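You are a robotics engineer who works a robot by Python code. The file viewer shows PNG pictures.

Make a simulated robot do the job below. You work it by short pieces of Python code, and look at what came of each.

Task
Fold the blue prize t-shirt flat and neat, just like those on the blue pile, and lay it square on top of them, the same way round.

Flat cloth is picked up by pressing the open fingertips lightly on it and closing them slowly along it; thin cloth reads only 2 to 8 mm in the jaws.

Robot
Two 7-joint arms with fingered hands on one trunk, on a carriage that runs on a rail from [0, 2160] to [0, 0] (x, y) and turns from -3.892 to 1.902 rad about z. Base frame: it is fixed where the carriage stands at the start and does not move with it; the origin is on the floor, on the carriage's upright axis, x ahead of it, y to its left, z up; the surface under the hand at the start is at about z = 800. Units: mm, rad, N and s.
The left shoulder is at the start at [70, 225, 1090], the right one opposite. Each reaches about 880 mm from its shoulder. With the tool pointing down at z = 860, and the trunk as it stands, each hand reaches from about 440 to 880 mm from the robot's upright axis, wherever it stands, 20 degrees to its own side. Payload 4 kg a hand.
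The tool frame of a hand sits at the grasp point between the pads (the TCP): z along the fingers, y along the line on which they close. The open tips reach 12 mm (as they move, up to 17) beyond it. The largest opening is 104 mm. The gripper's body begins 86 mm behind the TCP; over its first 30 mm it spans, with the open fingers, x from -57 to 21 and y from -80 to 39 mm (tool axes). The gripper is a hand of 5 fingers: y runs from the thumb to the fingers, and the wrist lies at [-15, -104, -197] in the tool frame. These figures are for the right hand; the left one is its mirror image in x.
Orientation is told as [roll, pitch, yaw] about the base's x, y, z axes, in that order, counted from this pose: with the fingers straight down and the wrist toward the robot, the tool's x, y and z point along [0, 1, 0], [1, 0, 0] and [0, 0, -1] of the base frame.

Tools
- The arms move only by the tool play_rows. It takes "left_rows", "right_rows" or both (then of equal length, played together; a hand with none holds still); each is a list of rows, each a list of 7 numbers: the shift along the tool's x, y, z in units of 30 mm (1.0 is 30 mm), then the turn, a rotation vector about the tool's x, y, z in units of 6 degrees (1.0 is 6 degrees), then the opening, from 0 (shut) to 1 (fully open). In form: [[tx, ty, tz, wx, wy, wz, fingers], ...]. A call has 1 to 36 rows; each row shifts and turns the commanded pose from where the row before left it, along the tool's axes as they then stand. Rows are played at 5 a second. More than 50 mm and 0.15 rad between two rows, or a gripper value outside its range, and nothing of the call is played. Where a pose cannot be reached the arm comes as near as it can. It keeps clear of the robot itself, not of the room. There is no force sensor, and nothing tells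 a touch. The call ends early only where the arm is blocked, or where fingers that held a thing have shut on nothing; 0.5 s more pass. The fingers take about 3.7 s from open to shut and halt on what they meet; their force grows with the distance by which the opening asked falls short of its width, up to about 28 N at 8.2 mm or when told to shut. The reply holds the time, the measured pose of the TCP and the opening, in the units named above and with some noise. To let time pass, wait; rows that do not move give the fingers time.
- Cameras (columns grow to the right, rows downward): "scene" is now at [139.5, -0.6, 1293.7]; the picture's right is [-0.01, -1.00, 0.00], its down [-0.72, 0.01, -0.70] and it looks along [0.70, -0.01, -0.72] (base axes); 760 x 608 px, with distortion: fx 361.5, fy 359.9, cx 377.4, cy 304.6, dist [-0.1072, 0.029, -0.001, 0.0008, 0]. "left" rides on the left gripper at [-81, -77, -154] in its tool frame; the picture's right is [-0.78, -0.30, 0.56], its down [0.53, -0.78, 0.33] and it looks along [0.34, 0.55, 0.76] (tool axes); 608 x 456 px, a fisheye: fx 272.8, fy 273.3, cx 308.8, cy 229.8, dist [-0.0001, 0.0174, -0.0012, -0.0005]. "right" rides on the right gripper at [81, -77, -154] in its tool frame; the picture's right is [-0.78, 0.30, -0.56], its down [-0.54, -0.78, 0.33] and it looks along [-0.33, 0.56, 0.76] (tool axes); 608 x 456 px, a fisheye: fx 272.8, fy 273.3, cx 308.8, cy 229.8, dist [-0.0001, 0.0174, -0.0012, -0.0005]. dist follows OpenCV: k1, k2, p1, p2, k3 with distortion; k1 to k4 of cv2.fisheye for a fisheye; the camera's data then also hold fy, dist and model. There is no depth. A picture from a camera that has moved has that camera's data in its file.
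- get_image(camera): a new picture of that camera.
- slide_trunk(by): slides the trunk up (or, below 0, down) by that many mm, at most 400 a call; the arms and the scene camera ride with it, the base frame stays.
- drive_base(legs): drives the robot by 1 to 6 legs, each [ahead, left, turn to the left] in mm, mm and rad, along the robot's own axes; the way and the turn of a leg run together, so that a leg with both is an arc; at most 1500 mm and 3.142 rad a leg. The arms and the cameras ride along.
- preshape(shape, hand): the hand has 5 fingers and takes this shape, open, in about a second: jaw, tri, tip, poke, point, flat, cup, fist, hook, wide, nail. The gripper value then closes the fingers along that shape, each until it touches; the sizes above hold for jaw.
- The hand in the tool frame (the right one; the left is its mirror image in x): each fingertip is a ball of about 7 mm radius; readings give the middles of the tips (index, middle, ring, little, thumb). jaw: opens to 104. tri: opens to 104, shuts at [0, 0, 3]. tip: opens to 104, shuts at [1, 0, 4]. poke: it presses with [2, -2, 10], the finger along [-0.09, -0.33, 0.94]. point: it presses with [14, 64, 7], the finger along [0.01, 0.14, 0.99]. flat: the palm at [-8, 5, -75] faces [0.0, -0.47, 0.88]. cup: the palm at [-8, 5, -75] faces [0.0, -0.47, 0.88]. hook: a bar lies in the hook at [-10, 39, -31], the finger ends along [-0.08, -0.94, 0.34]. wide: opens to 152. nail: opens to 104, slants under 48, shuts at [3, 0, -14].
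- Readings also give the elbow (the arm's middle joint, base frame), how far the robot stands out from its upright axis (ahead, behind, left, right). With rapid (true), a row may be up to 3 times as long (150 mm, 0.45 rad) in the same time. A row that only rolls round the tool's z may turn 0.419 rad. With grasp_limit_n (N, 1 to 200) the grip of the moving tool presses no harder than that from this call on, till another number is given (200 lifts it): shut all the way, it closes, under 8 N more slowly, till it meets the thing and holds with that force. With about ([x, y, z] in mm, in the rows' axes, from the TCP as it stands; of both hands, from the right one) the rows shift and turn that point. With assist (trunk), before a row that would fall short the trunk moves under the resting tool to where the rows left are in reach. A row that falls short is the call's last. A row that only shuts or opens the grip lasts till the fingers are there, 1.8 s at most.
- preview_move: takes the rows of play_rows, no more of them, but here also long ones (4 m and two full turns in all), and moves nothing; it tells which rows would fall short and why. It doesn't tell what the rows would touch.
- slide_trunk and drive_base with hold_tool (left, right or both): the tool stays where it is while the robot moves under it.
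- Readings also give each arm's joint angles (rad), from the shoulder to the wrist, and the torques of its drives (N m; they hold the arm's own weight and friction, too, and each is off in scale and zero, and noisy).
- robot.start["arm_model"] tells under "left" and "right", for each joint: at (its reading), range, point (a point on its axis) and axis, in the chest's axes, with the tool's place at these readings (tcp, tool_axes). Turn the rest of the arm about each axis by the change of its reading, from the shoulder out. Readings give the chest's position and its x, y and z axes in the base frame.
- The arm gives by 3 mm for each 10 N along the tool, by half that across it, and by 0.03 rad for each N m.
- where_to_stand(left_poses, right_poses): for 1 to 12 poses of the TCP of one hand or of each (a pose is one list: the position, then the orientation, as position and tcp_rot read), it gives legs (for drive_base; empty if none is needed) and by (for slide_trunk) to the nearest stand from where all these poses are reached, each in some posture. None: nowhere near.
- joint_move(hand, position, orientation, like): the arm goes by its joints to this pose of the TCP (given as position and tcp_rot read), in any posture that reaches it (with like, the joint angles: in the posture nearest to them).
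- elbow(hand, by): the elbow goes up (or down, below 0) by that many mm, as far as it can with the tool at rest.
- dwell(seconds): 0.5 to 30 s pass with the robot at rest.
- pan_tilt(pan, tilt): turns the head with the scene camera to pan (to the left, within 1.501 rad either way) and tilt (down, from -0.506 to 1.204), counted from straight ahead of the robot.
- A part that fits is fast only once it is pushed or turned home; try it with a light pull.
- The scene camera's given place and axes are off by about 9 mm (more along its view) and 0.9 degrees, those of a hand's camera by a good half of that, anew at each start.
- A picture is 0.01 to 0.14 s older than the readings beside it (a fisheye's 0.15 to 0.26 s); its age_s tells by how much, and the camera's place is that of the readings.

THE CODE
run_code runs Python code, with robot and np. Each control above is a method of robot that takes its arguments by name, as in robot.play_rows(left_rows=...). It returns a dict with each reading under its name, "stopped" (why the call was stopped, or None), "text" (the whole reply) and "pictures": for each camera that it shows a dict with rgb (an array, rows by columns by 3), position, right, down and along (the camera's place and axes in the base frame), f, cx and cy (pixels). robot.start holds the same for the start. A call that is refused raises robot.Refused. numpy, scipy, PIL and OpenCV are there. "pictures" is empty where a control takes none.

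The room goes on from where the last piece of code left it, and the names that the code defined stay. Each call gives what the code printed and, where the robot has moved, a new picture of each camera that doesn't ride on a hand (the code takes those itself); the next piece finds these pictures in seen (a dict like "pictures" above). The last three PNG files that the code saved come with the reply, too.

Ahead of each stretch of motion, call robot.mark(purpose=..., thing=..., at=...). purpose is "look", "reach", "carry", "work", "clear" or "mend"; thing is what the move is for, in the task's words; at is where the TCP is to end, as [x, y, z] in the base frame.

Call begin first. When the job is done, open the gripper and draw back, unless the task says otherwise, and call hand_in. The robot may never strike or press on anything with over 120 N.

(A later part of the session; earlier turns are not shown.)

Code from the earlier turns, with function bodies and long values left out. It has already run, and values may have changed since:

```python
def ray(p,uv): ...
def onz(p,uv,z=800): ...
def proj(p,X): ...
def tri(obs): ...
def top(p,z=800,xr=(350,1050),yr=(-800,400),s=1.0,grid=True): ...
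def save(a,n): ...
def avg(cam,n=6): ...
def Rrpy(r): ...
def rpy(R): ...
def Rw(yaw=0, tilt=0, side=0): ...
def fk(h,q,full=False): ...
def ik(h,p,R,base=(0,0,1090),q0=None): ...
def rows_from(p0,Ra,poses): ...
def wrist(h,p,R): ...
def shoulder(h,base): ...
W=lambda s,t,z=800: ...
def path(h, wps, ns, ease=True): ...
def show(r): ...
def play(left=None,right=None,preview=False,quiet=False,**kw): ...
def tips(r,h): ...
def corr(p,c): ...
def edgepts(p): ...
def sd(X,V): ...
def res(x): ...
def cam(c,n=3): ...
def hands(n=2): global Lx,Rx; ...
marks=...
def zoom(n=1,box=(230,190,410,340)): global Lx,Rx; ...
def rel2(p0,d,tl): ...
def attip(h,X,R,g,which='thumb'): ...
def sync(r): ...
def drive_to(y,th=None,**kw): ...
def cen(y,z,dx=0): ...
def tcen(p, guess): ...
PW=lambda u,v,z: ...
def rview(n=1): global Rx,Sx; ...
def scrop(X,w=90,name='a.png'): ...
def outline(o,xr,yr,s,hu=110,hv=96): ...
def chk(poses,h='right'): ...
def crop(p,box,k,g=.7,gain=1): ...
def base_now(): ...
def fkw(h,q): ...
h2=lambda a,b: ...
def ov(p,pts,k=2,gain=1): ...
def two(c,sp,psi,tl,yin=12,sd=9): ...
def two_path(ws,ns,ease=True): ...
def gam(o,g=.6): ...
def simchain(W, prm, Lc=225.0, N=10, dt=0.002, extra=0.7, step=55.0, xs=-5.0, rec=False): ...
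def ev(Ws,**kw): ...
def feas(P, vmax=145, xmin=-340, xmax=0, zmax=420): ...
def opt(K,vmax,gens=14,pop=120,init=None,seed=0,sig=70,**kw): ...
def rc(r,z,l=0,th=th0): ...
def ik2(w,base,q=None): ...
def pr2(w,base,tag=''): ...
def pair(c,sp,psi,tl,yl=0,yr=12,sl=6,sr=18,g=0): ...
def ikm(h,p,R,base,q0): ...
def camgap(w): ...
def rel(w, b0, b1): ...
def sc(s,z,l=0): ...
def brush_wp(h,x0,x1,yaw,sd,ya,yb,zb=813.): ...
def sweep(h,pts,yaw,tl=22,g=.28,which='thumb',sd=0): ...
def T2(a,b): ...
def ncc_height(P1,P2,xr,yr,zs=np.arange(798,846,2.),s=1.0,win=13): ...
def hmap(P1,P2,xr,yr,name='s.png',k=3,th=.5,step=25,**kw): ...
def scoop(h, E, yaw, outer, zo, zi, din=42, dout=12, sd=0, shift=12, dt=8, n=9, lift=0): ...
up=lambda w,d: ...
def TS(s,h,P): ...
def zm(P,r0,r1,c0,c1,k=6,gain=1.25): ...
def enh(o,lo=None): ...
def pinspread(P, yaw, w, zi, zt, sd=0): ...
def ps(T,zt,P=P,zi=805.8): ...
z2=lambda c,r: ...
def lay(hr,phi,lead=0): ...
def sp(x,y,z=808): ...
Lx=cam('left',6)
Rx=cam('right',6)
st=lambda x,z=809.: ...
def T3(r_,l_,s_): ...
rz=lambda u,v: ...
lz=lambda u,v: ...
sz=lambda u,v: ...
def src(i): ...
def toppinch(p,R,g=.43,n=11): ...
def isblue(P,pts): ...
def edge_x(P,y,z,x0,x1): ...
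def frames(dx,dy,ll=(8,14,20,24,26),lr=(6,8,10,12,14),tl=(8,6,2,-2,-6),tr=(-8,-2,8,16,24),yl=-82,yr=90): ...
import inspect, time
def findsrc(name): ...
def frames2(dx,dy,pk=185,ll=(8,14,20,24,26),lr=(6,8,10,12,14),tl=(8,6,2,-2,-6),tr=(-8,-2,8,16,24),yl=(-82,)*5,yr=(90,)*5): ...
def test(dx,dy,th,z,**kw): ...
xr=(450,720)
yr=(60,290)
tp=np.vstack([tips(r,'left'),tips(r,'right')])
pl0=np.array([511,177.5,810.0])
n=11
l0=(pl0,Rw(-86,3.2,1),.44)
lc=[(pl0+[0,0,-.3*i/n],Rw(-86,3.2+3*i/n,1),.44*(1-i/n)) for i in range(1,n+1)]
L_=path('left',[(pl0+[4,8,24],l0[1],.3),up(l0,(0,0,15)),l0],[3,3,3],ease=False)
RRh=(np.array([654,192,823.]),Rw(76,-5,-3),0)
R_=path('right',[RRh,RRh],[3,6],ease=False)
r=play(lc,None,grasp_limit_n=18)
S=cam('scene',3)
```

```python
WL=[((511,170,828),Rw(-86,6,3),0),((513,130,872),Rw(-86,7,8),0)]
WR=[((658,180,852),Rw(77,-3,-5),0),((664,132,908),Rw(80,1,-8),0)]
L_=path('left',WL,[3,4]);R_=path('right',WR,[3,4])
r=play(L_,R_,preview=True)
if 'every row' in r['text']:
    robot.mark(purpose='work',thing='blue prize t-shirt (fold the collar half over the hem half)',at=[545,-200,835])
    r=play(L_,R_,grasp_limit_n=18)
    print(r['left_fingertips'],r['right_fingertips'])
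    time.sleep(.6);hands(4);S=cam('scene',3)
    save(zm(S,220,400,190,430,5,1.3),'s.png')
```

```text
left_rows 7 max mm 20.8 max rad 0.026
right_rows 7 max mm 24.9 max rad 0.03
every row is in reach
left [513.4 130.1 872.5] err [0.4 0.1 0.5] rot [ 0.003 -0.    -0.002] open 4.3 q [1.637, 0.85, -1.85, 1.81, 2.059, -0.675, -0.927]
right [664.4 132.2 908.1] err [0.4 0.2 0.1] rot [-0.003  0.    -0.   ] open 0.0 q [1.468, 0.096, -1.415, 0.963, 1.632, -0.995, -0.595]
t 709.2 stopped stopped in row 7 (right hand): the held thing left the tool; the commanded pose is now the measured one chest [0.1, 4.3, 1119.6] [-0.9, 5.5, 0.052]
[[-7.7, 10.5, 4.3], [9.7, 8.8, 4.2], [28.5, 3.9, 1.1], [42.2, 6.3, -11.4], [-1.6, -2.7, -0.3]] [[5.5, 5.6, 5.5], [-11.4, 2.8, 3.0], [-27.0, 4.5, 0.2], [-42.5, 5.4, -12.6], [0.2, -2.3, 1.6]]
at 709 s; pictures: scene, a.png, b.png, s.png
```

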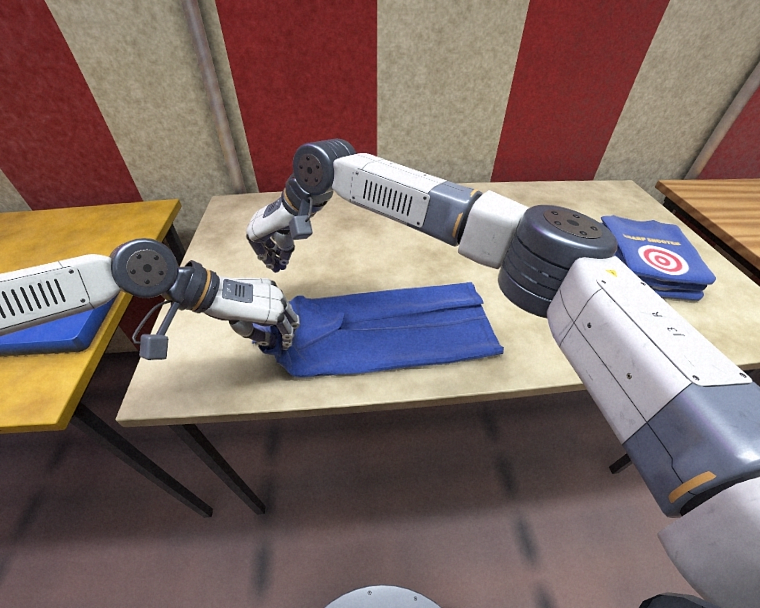

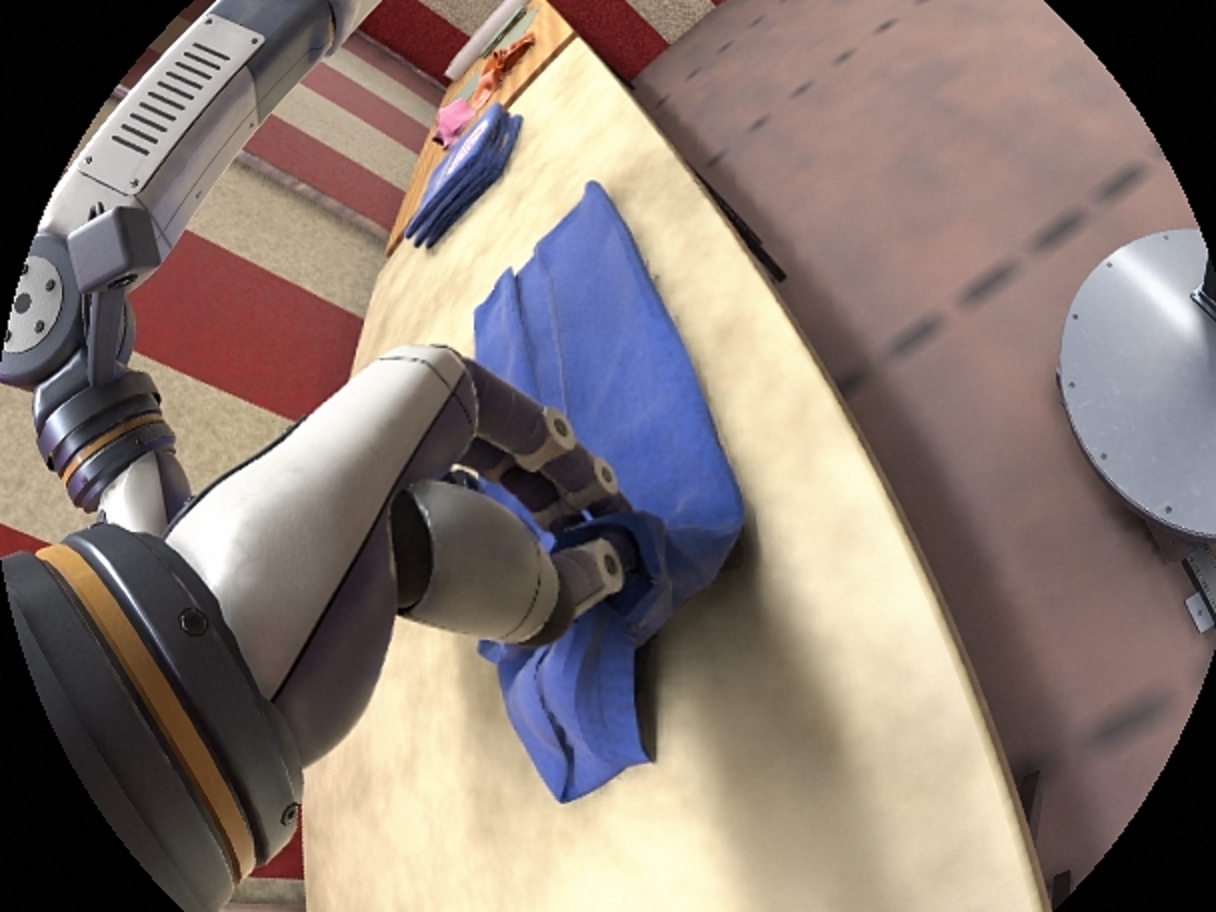

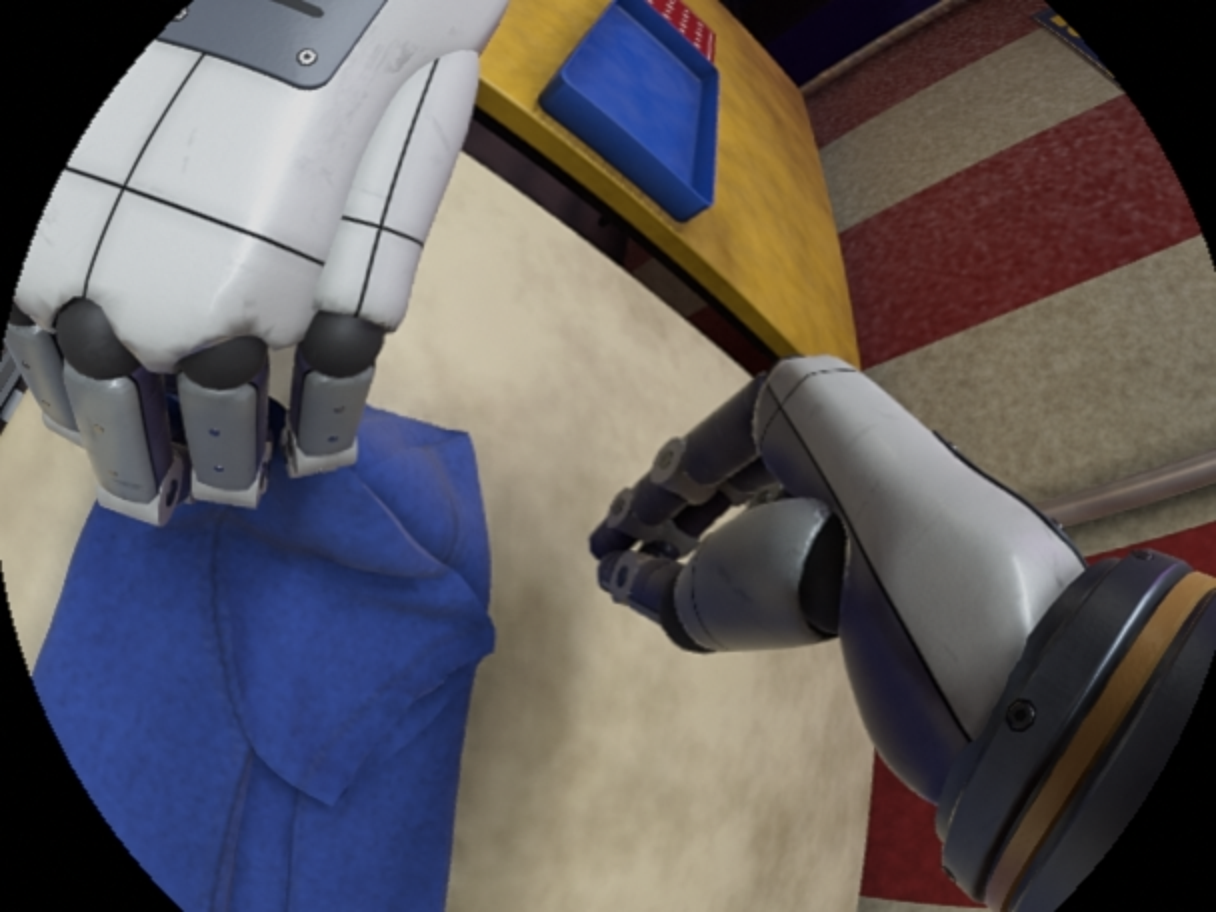

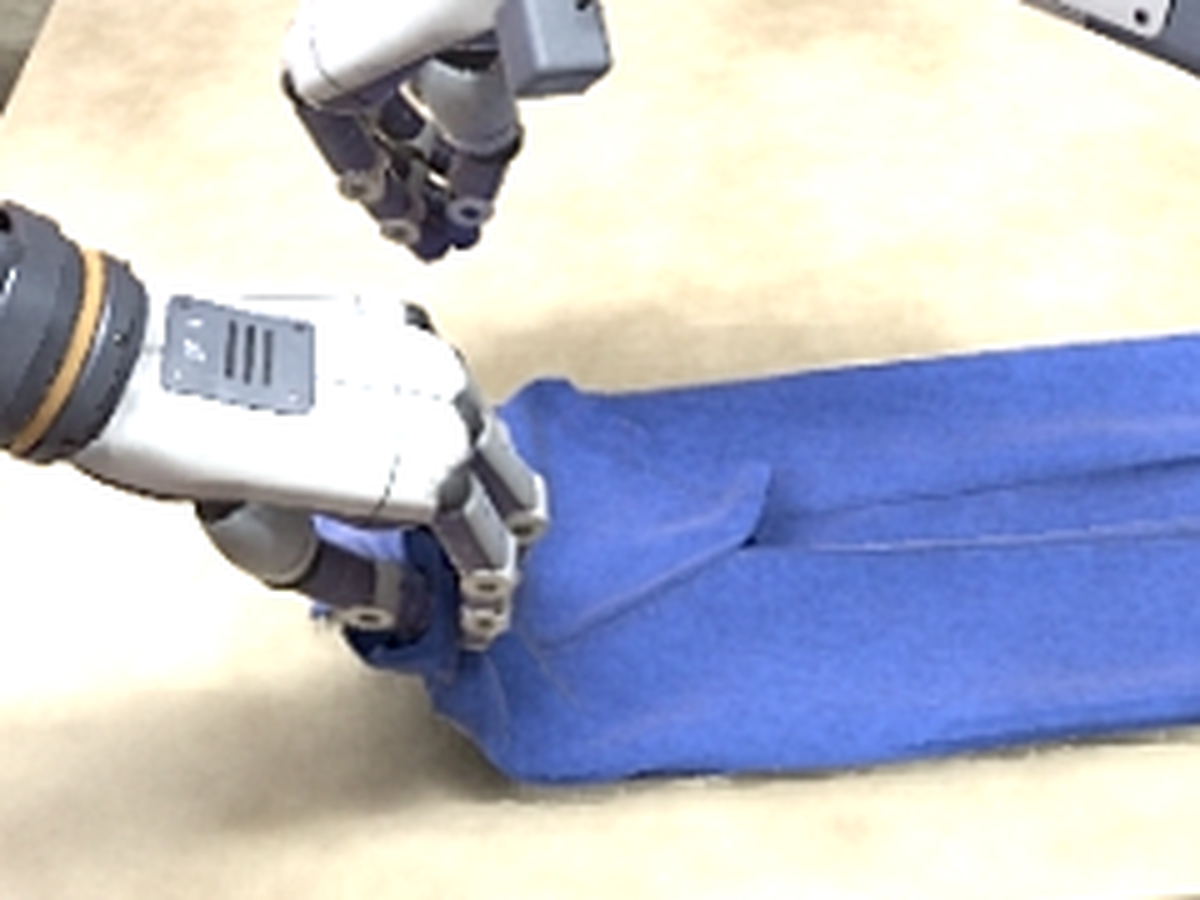

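```python
sync(r)
xr=(450,720);yr=(0,290)
save(np.hstack([np.clip(top(P,z=808,xr=xr,yr=yr,s=2.2)*g_,0,255).astype(np.uint8) for P,g_ in [(Lx,1.2),(Rx,1.5),(S,1.2)]]),'s.png')
save(zm(Lx,240,420,220,400,6,1.5),'a.png');save(zm(Rx,185,420,60,270,5,1.9),'b.png')
```

```text
left [513.4 130.1 872.5] err [0. 0. 0.] rot [0. 0. 0.] open 4.3 q [1.637, 0.85, -1.85, 1.81, 2.059, -0.675, -0.927]
right [664.4 132.2 908.1] err [0. 0. 0.] rot [0. 0. 0.] open 0.0 q [1.468, 0.096, -1.415, 0.963, 1.632, -0.995, -0.595]
t 709.2 stopped stopped in row 7 (right hand): the held thing left the tool; the commanded pose is now the measured one chest [0.1, 4.3, 1119.6] [-0.9, 5.5, 0.052]
at 709 s; pictures: s.png, a.png, b.png
```

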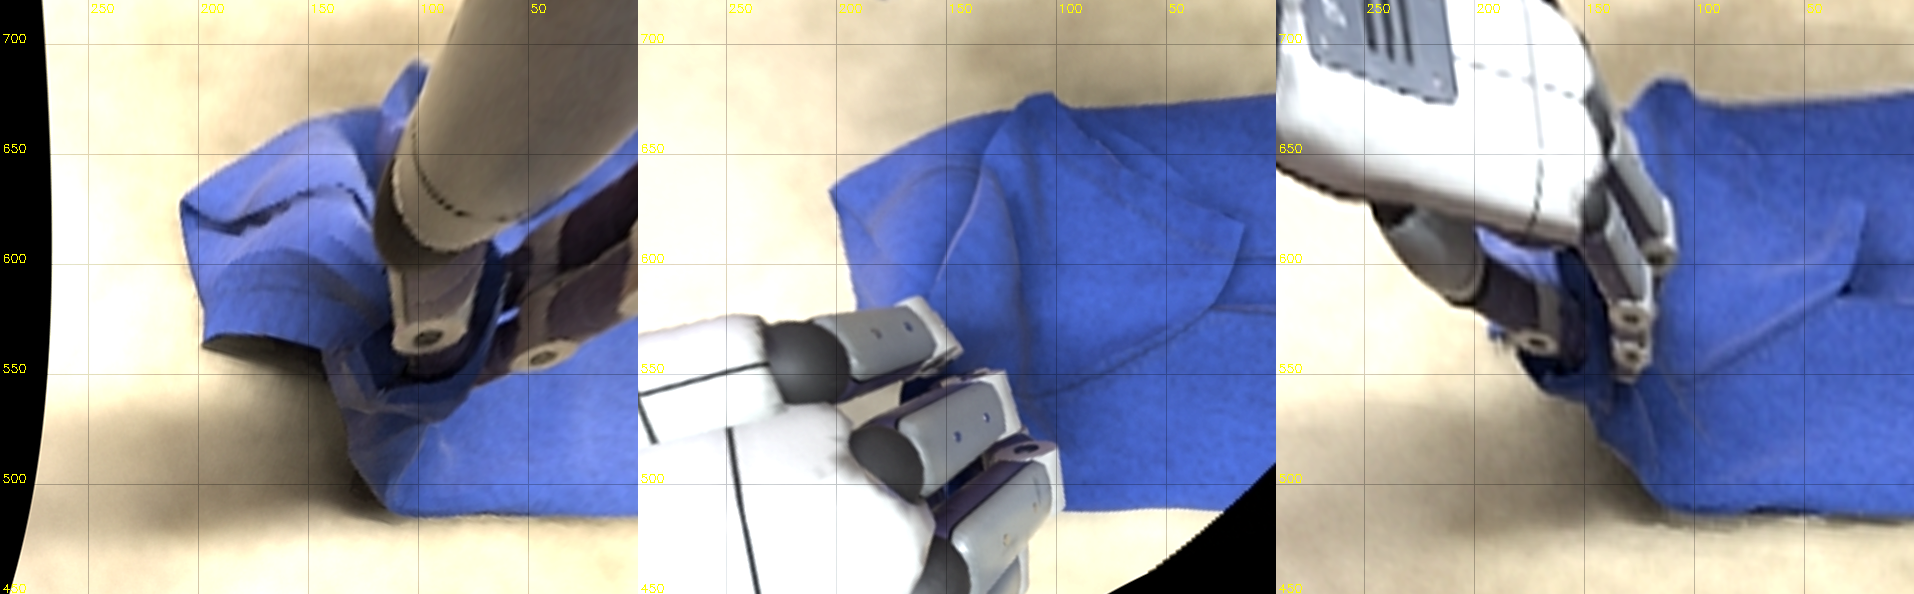

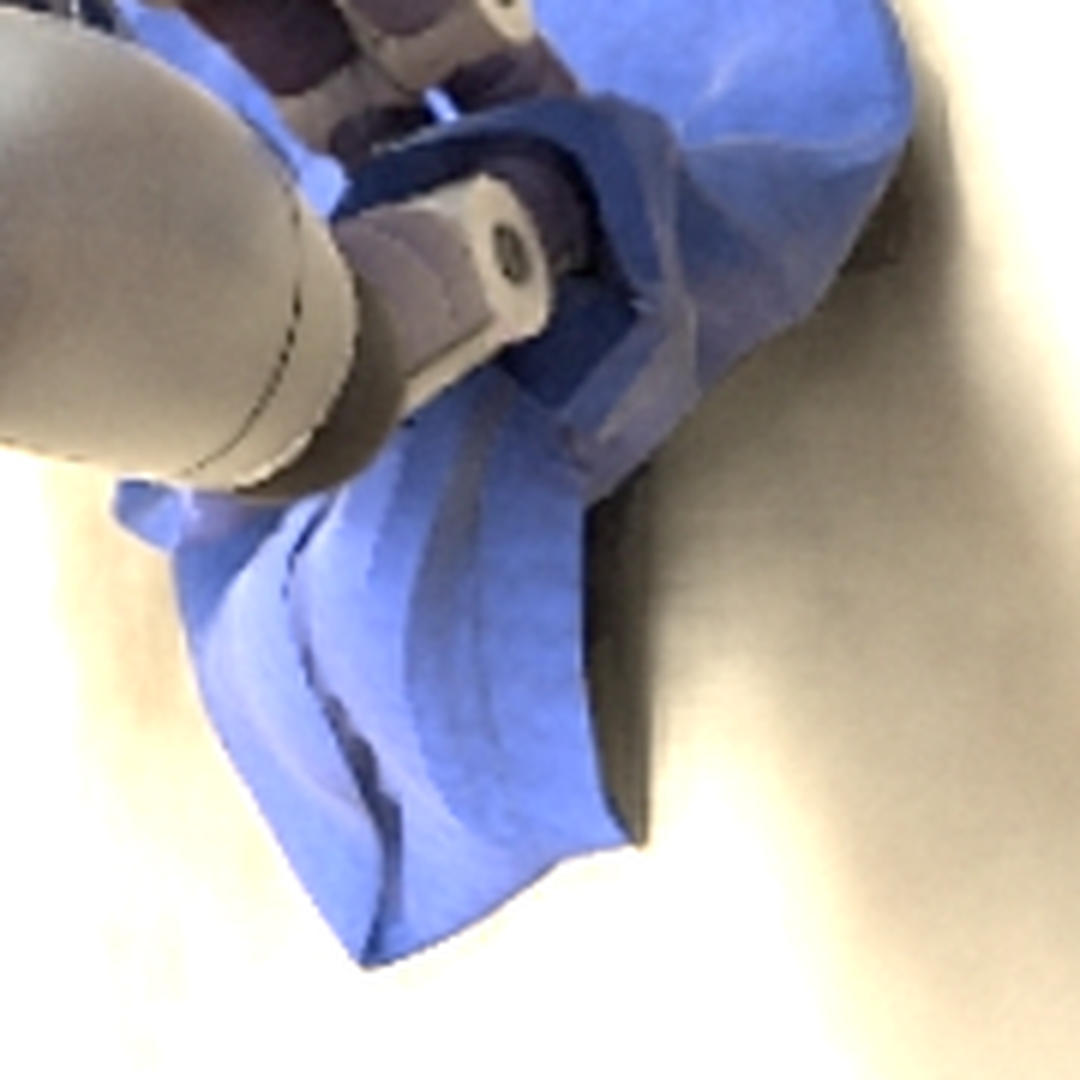

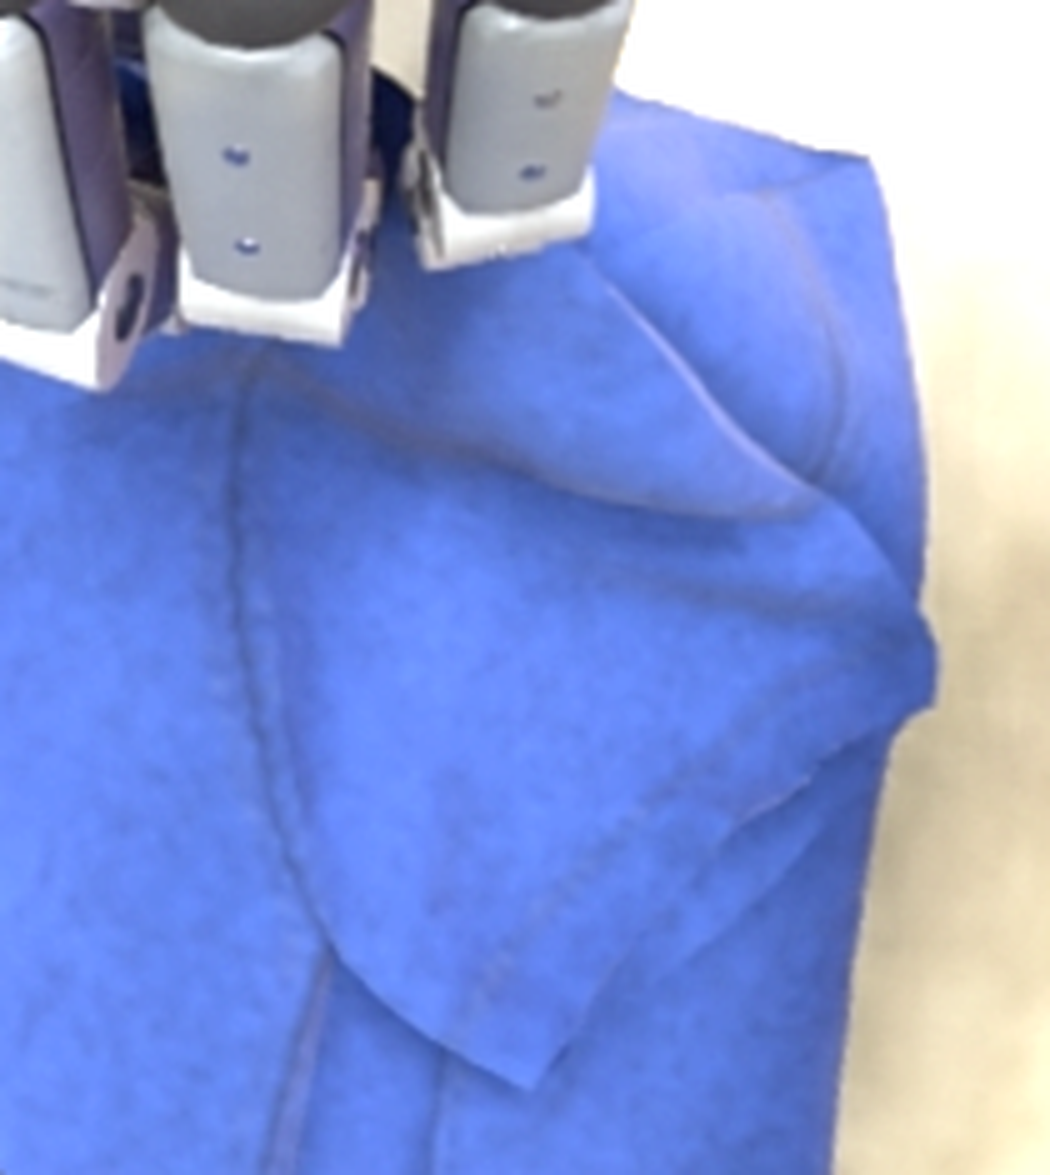

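```python
WL=[((512,166,836),Rw(-86,6,5),0),((511,184,819),Rw(-86,6,4),0)]
WR=[((655,160,880),Rw(80,0,-6),.25),((648,172,852),Rw(80,1,-3),.43)]
L_=path('left',WL,[4,3]);R_=path('right',WR,[4,3])
r=play(L_,R_,preview=True)
if 'every row' in r['text']:
    robot.mark(purpose='mend',thing='blue prize t-shirt (far collar corner slipped)',at=[648,172,852])
    r=play(L_,R_,grasp_limit_n=18)
    print(r['left_fingertips'],r['right_fingertips'])
    time.sleep(.6);hands(4);S=cam('scene',3)
    xr=(450,720);yr=(30,270);tp=np.vstack([tips(r,'left'),tips(r,'right')])
    save(np.hstack([marks(np.clip(top(P,z=808,xr=xr,yr=yr,s=2.6)*g_,0,255).astype(np.uint8),tp,xr,yr,2.6) for P,g_ in [(Lx,1.2),(Rx,1.5),(S,1.2)]]),'s.png')
```

```text
left_rows 7 max mm 16.6 max rad 0.016
right_rows 7 max mm 12.6 max rad 0.022
every row is in reach
left [510.8 183.8 818.9] err [-0.2 -0.2 -0.1] rot [0.005 0.002 0.003] open 4.3 q [1.494, 0.915, -1.808, 1.7, 2.138, -0.766, -1.129]
right [647.4 172.  851.8] err [-0.6  0.  -0.2] rot [-0.004 -0.001 -0.   ] open 42.3 q [1.375, -0.035, -1.401, 0.801, 1.639, -0.974, -0.644]
t 711.2 stopped None chest [0.0, 4.0, 1119.6] [-0.9, 5.4, 0.052]
[[-7.7, 10.5, 4.3], [9.7, 8.8, 4.2], [28.5, 3.9, 1.1], [42.2, 6.3, -11.4], [-1.6, -2.7, -0.3]] [[6.2, 28.7, 4.2], [-11.6, 29.0, 4.0], [-28.2, 30.1, -0.1], [-42.6, 31.8, -12.4], [-1.2, -30.6, 3.8]]
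at 711 s; pictures: scene, a.png, b.png, s.png
```

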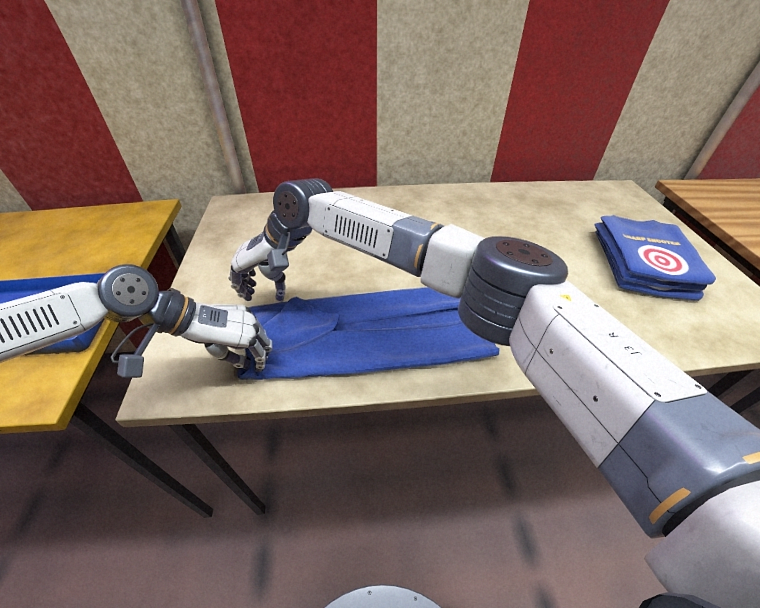

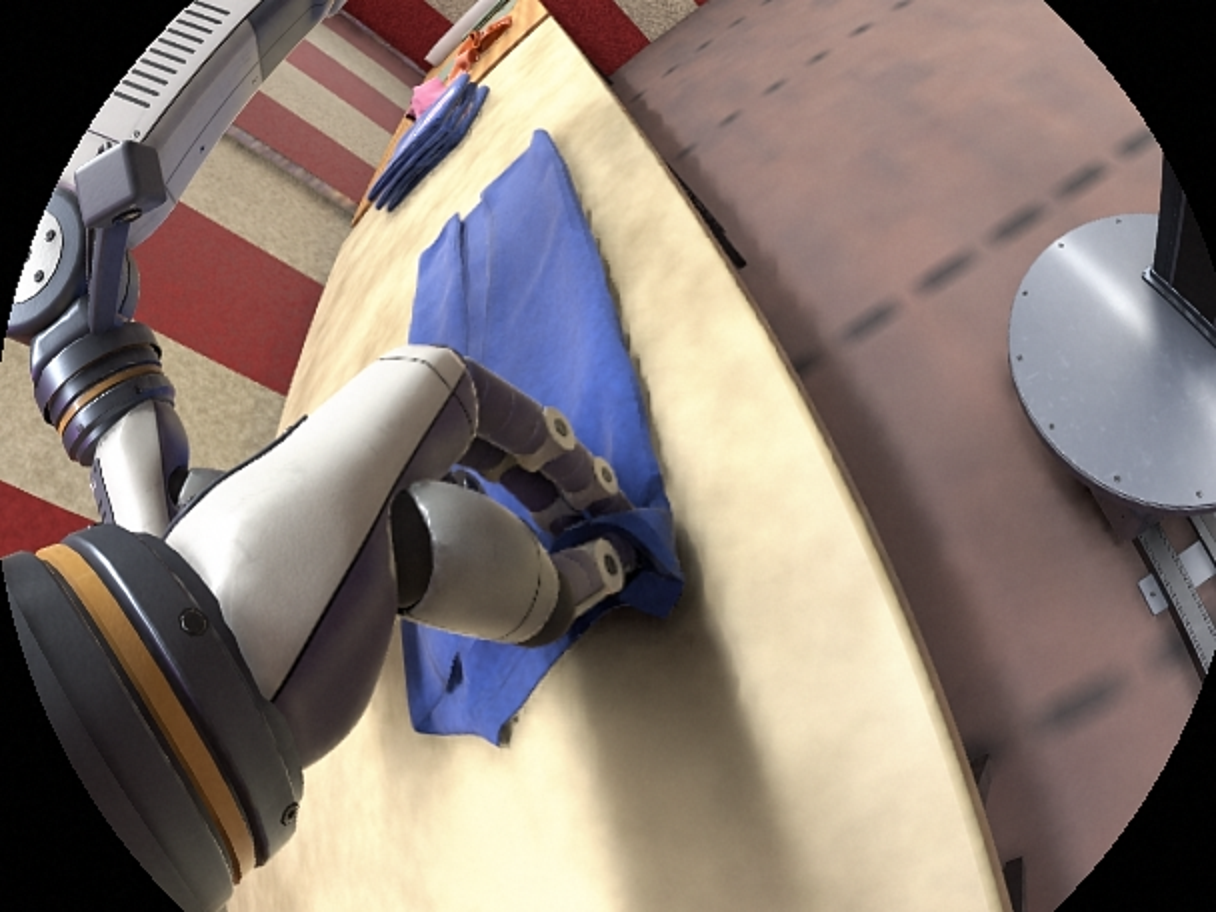

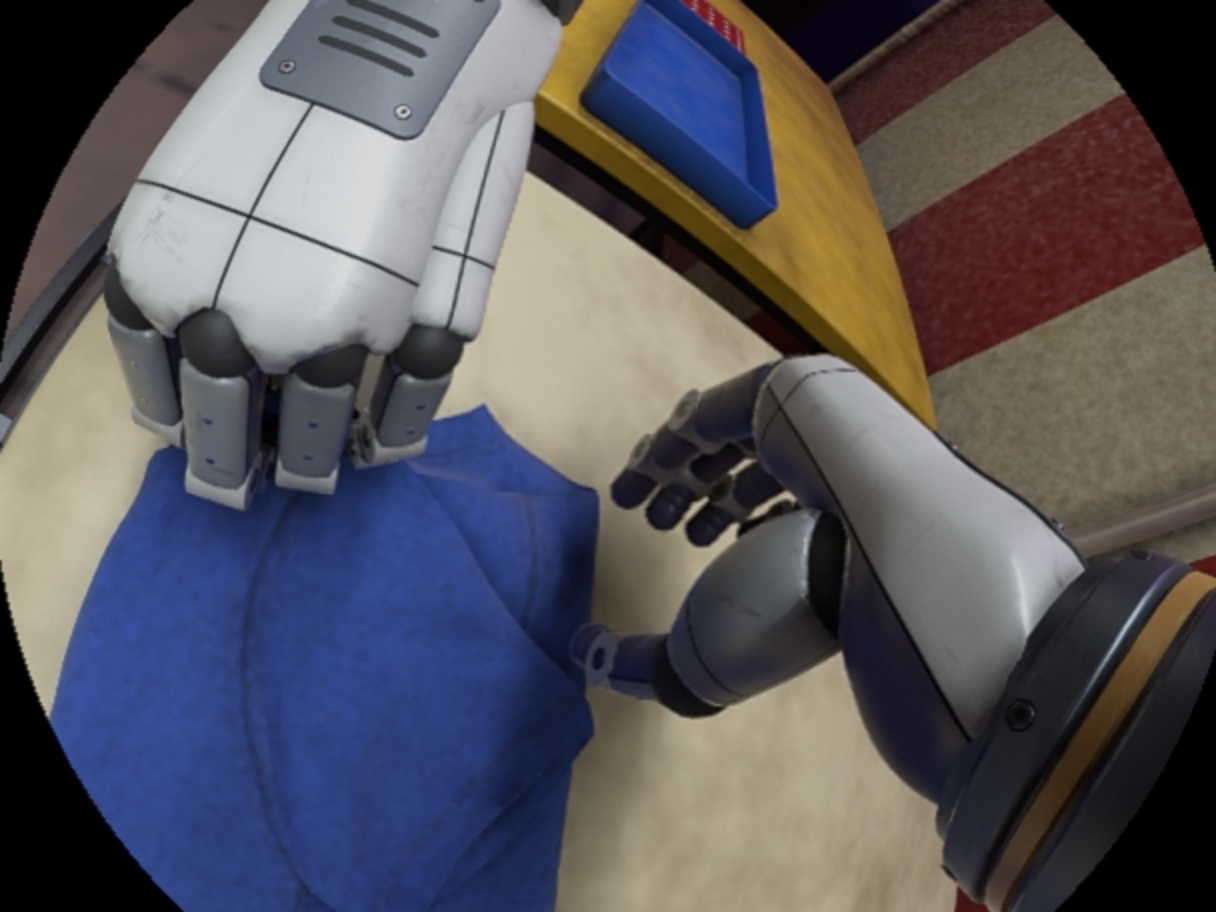

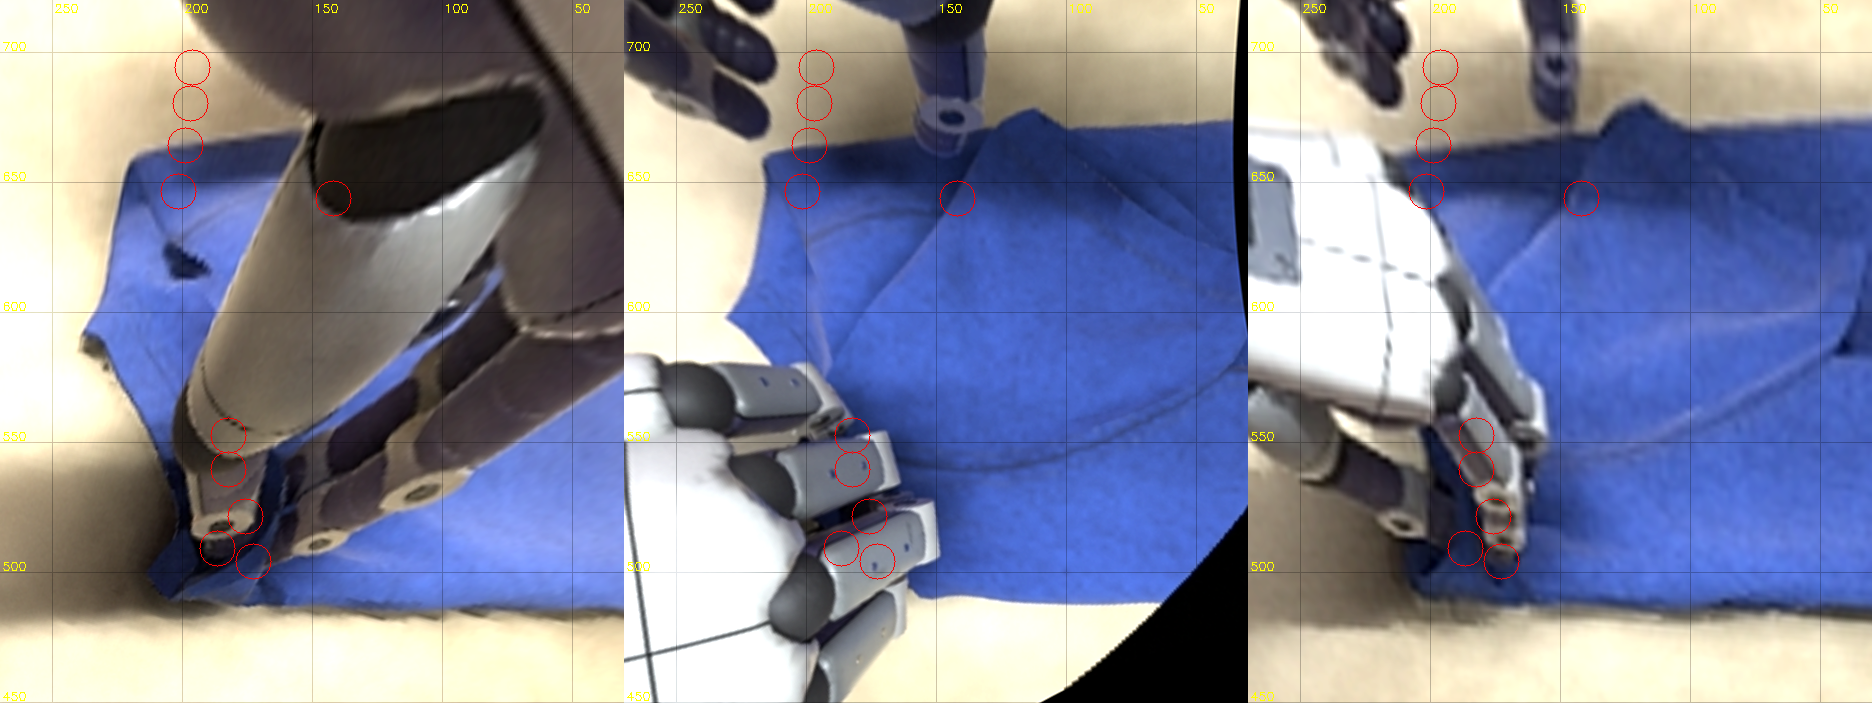

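```python
pr0=np.array([640,177.5,810.8]);n=11;f84=np.array([np.cos(np.radians(84)),np.sin(np.radians(84)),0])
r0=(pr0,Rw(84,-2,-2),.44)
rc_=[(pr0-f84*14*i/n+[0,0,-.3*i/n],Rw(84,-2+1*i/n,-2),.44*(1-i/n)) for i in range(1,n+1)];rc_.append(rc_[-1])
R_=path('right',[up(r0,(0,0,17)),r0],[3,3],ease=False)
r=play(None,R_+rc_,preview=True)
if 'every row' in r['text']:
    robot.mark(purpose='mend',thing='blue prize t-shirt (pinch the far collar corner again)',at=[float(v) for v in pr0])
    r=play(None,R_,grasp_limit_n=18)
    print(tips(r,'right').round(1))
    time.sleep(.6);hands(3);S=cam('scene',3)
    save(zm(Lx,290,390,160,280,9,1.7),'a.png');save(zm(Rx,210,350,230,370,7,2.0),'b.png')
```

```text
right_rows 18 max mm 10.1 max rad 0.03
every row is in reach
left [510.4 183.5 819.4] err [-0.6 -0.5  0.4] rot [0.005 0.002 0.003] open 4.3 q [1.494, 0.915, -1.808, 1.698, 2.138, -0.766, -1.127]
right [639.8 178.4 815.4] err [-0.2  0.9  4.6] rot [ 0.003 -0.     0.002] open 44.1 q [1.328, -0.126, -1.386, 0.641, 1.656, -1.018, -0.798]
t 713.0 stopped None chest [-0.7, 3.7, 1119.7] [-0.9, 5.4, 0.052]
[[636.7 207.4 810.1]
 [654.4 205.9 810.9]
 [670.9 205.5 815.5]
 [685.  206.1 828.3]
 [637.2 148.5 813.7]]
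at 713 s; pictures: scene, a.png, b.png
```

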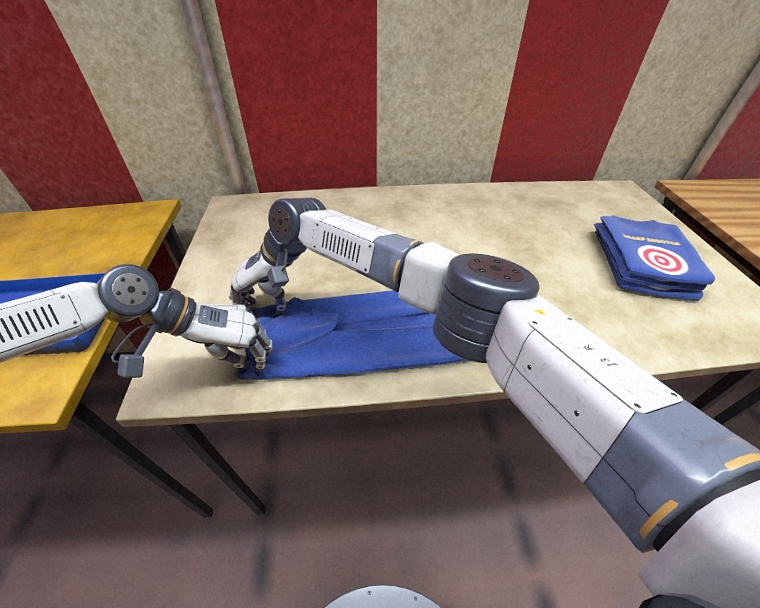

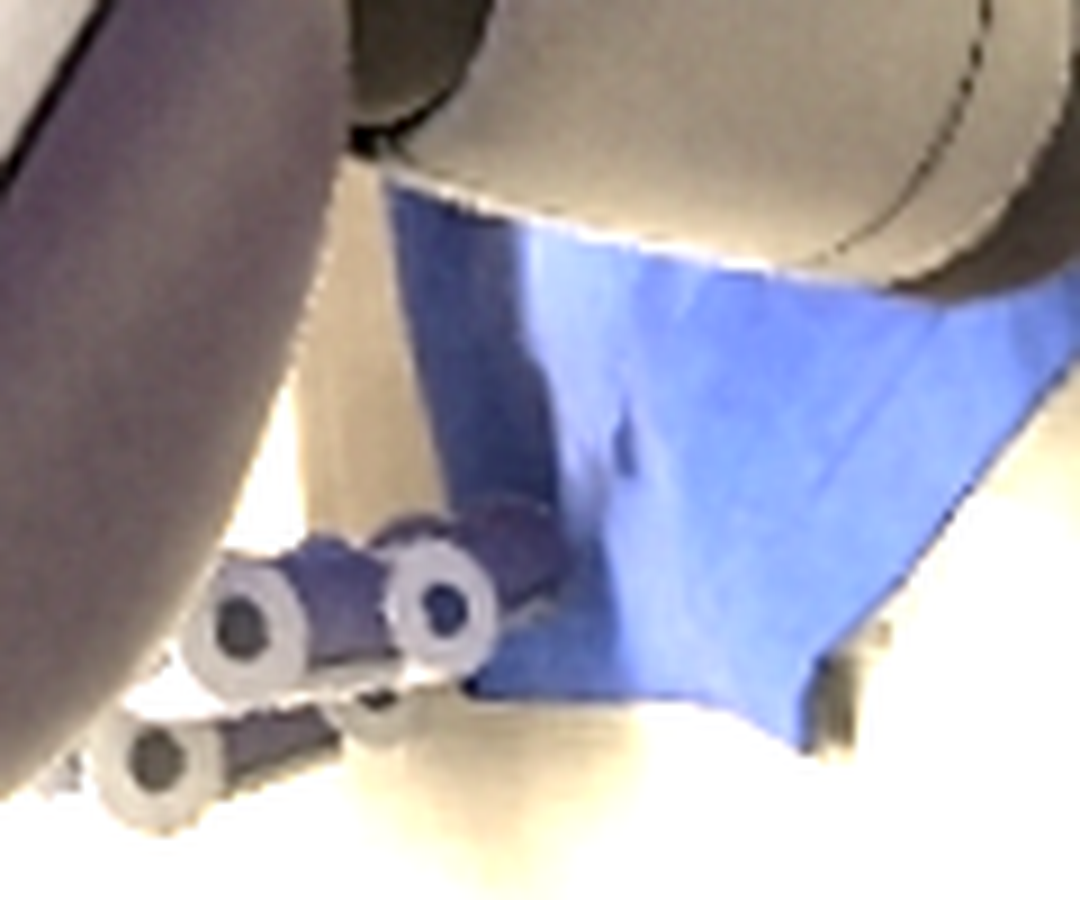

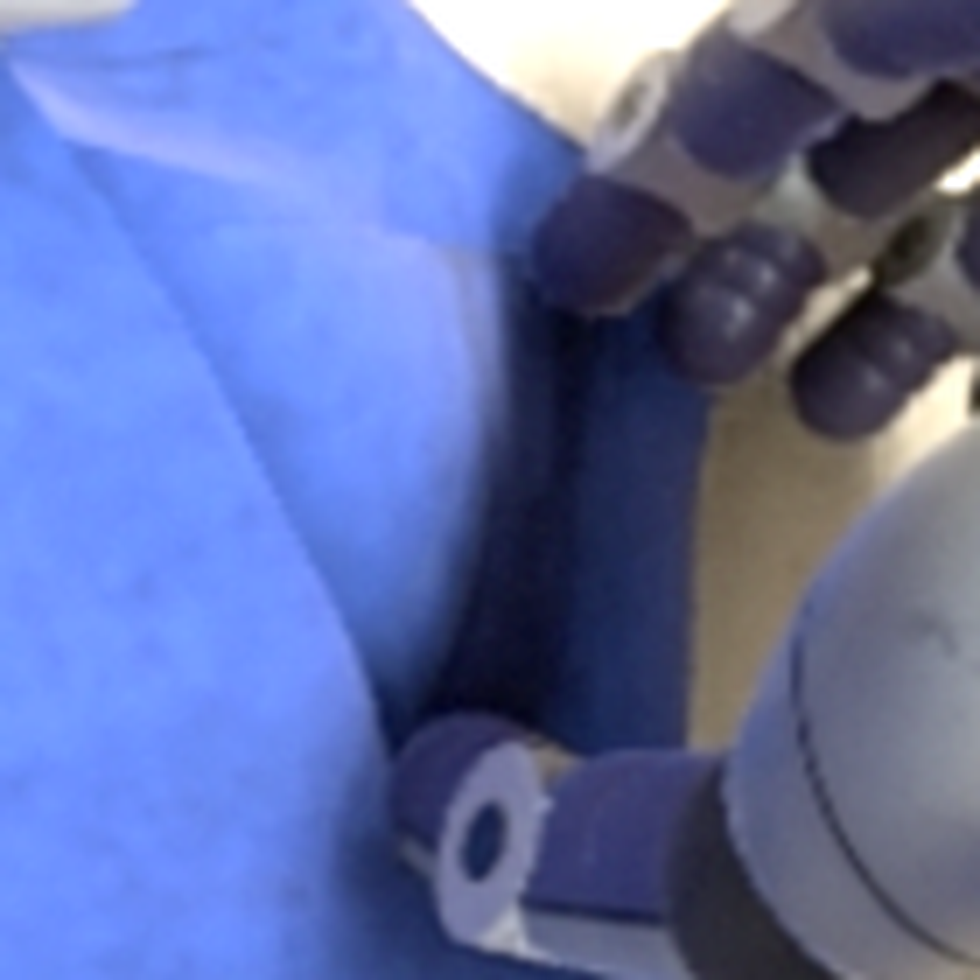

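```python
rc2=[up(w,(0,0,.8)) for w in rc_]
r=play(None,rc2,grasp_limit_n=18)
print(r['right_fingertips'])
time.sleep(.6);hands(3);S=cam('scene',3)
save(zm(Lx,290,390,160,280,9,1.7),'a.png');save(zm(Rx,200,350,210,370,7,2.0),'b.png');save(zm(S,250,400,190,340,7,1.3),'s.png')
```

```text
left [510.5 183.8 819.5] err [-0.5 -0.2  0.5] rot [0.005 0.002 0.003] open 4.3 q [1.517, 0.911, -1.834, 1.7, 2.155, -0.757, -1.136]
right [638.1 164.9 814.2] err [-0.4  1.3  2.9] rot [0.004 0.004 0.004] open 8.4 q [1.328, -0.056, -1.415, 0.733, 1.689, -0.995, -0.78]
t 715.9 stopped None chest [-0.6, 4.2, 1118.8] [-0.9, 5.4, 0.052]
[[5.2, 10.1, 2.8], [-10.7, 7.7, 2.7], [-27.6, 6.4, 0.8], [-42.8, 7.1, -11.9], [1.4, -2.0, -0.8]]
at 718 s; pictures: scene, a.png, b.png, s.png
```

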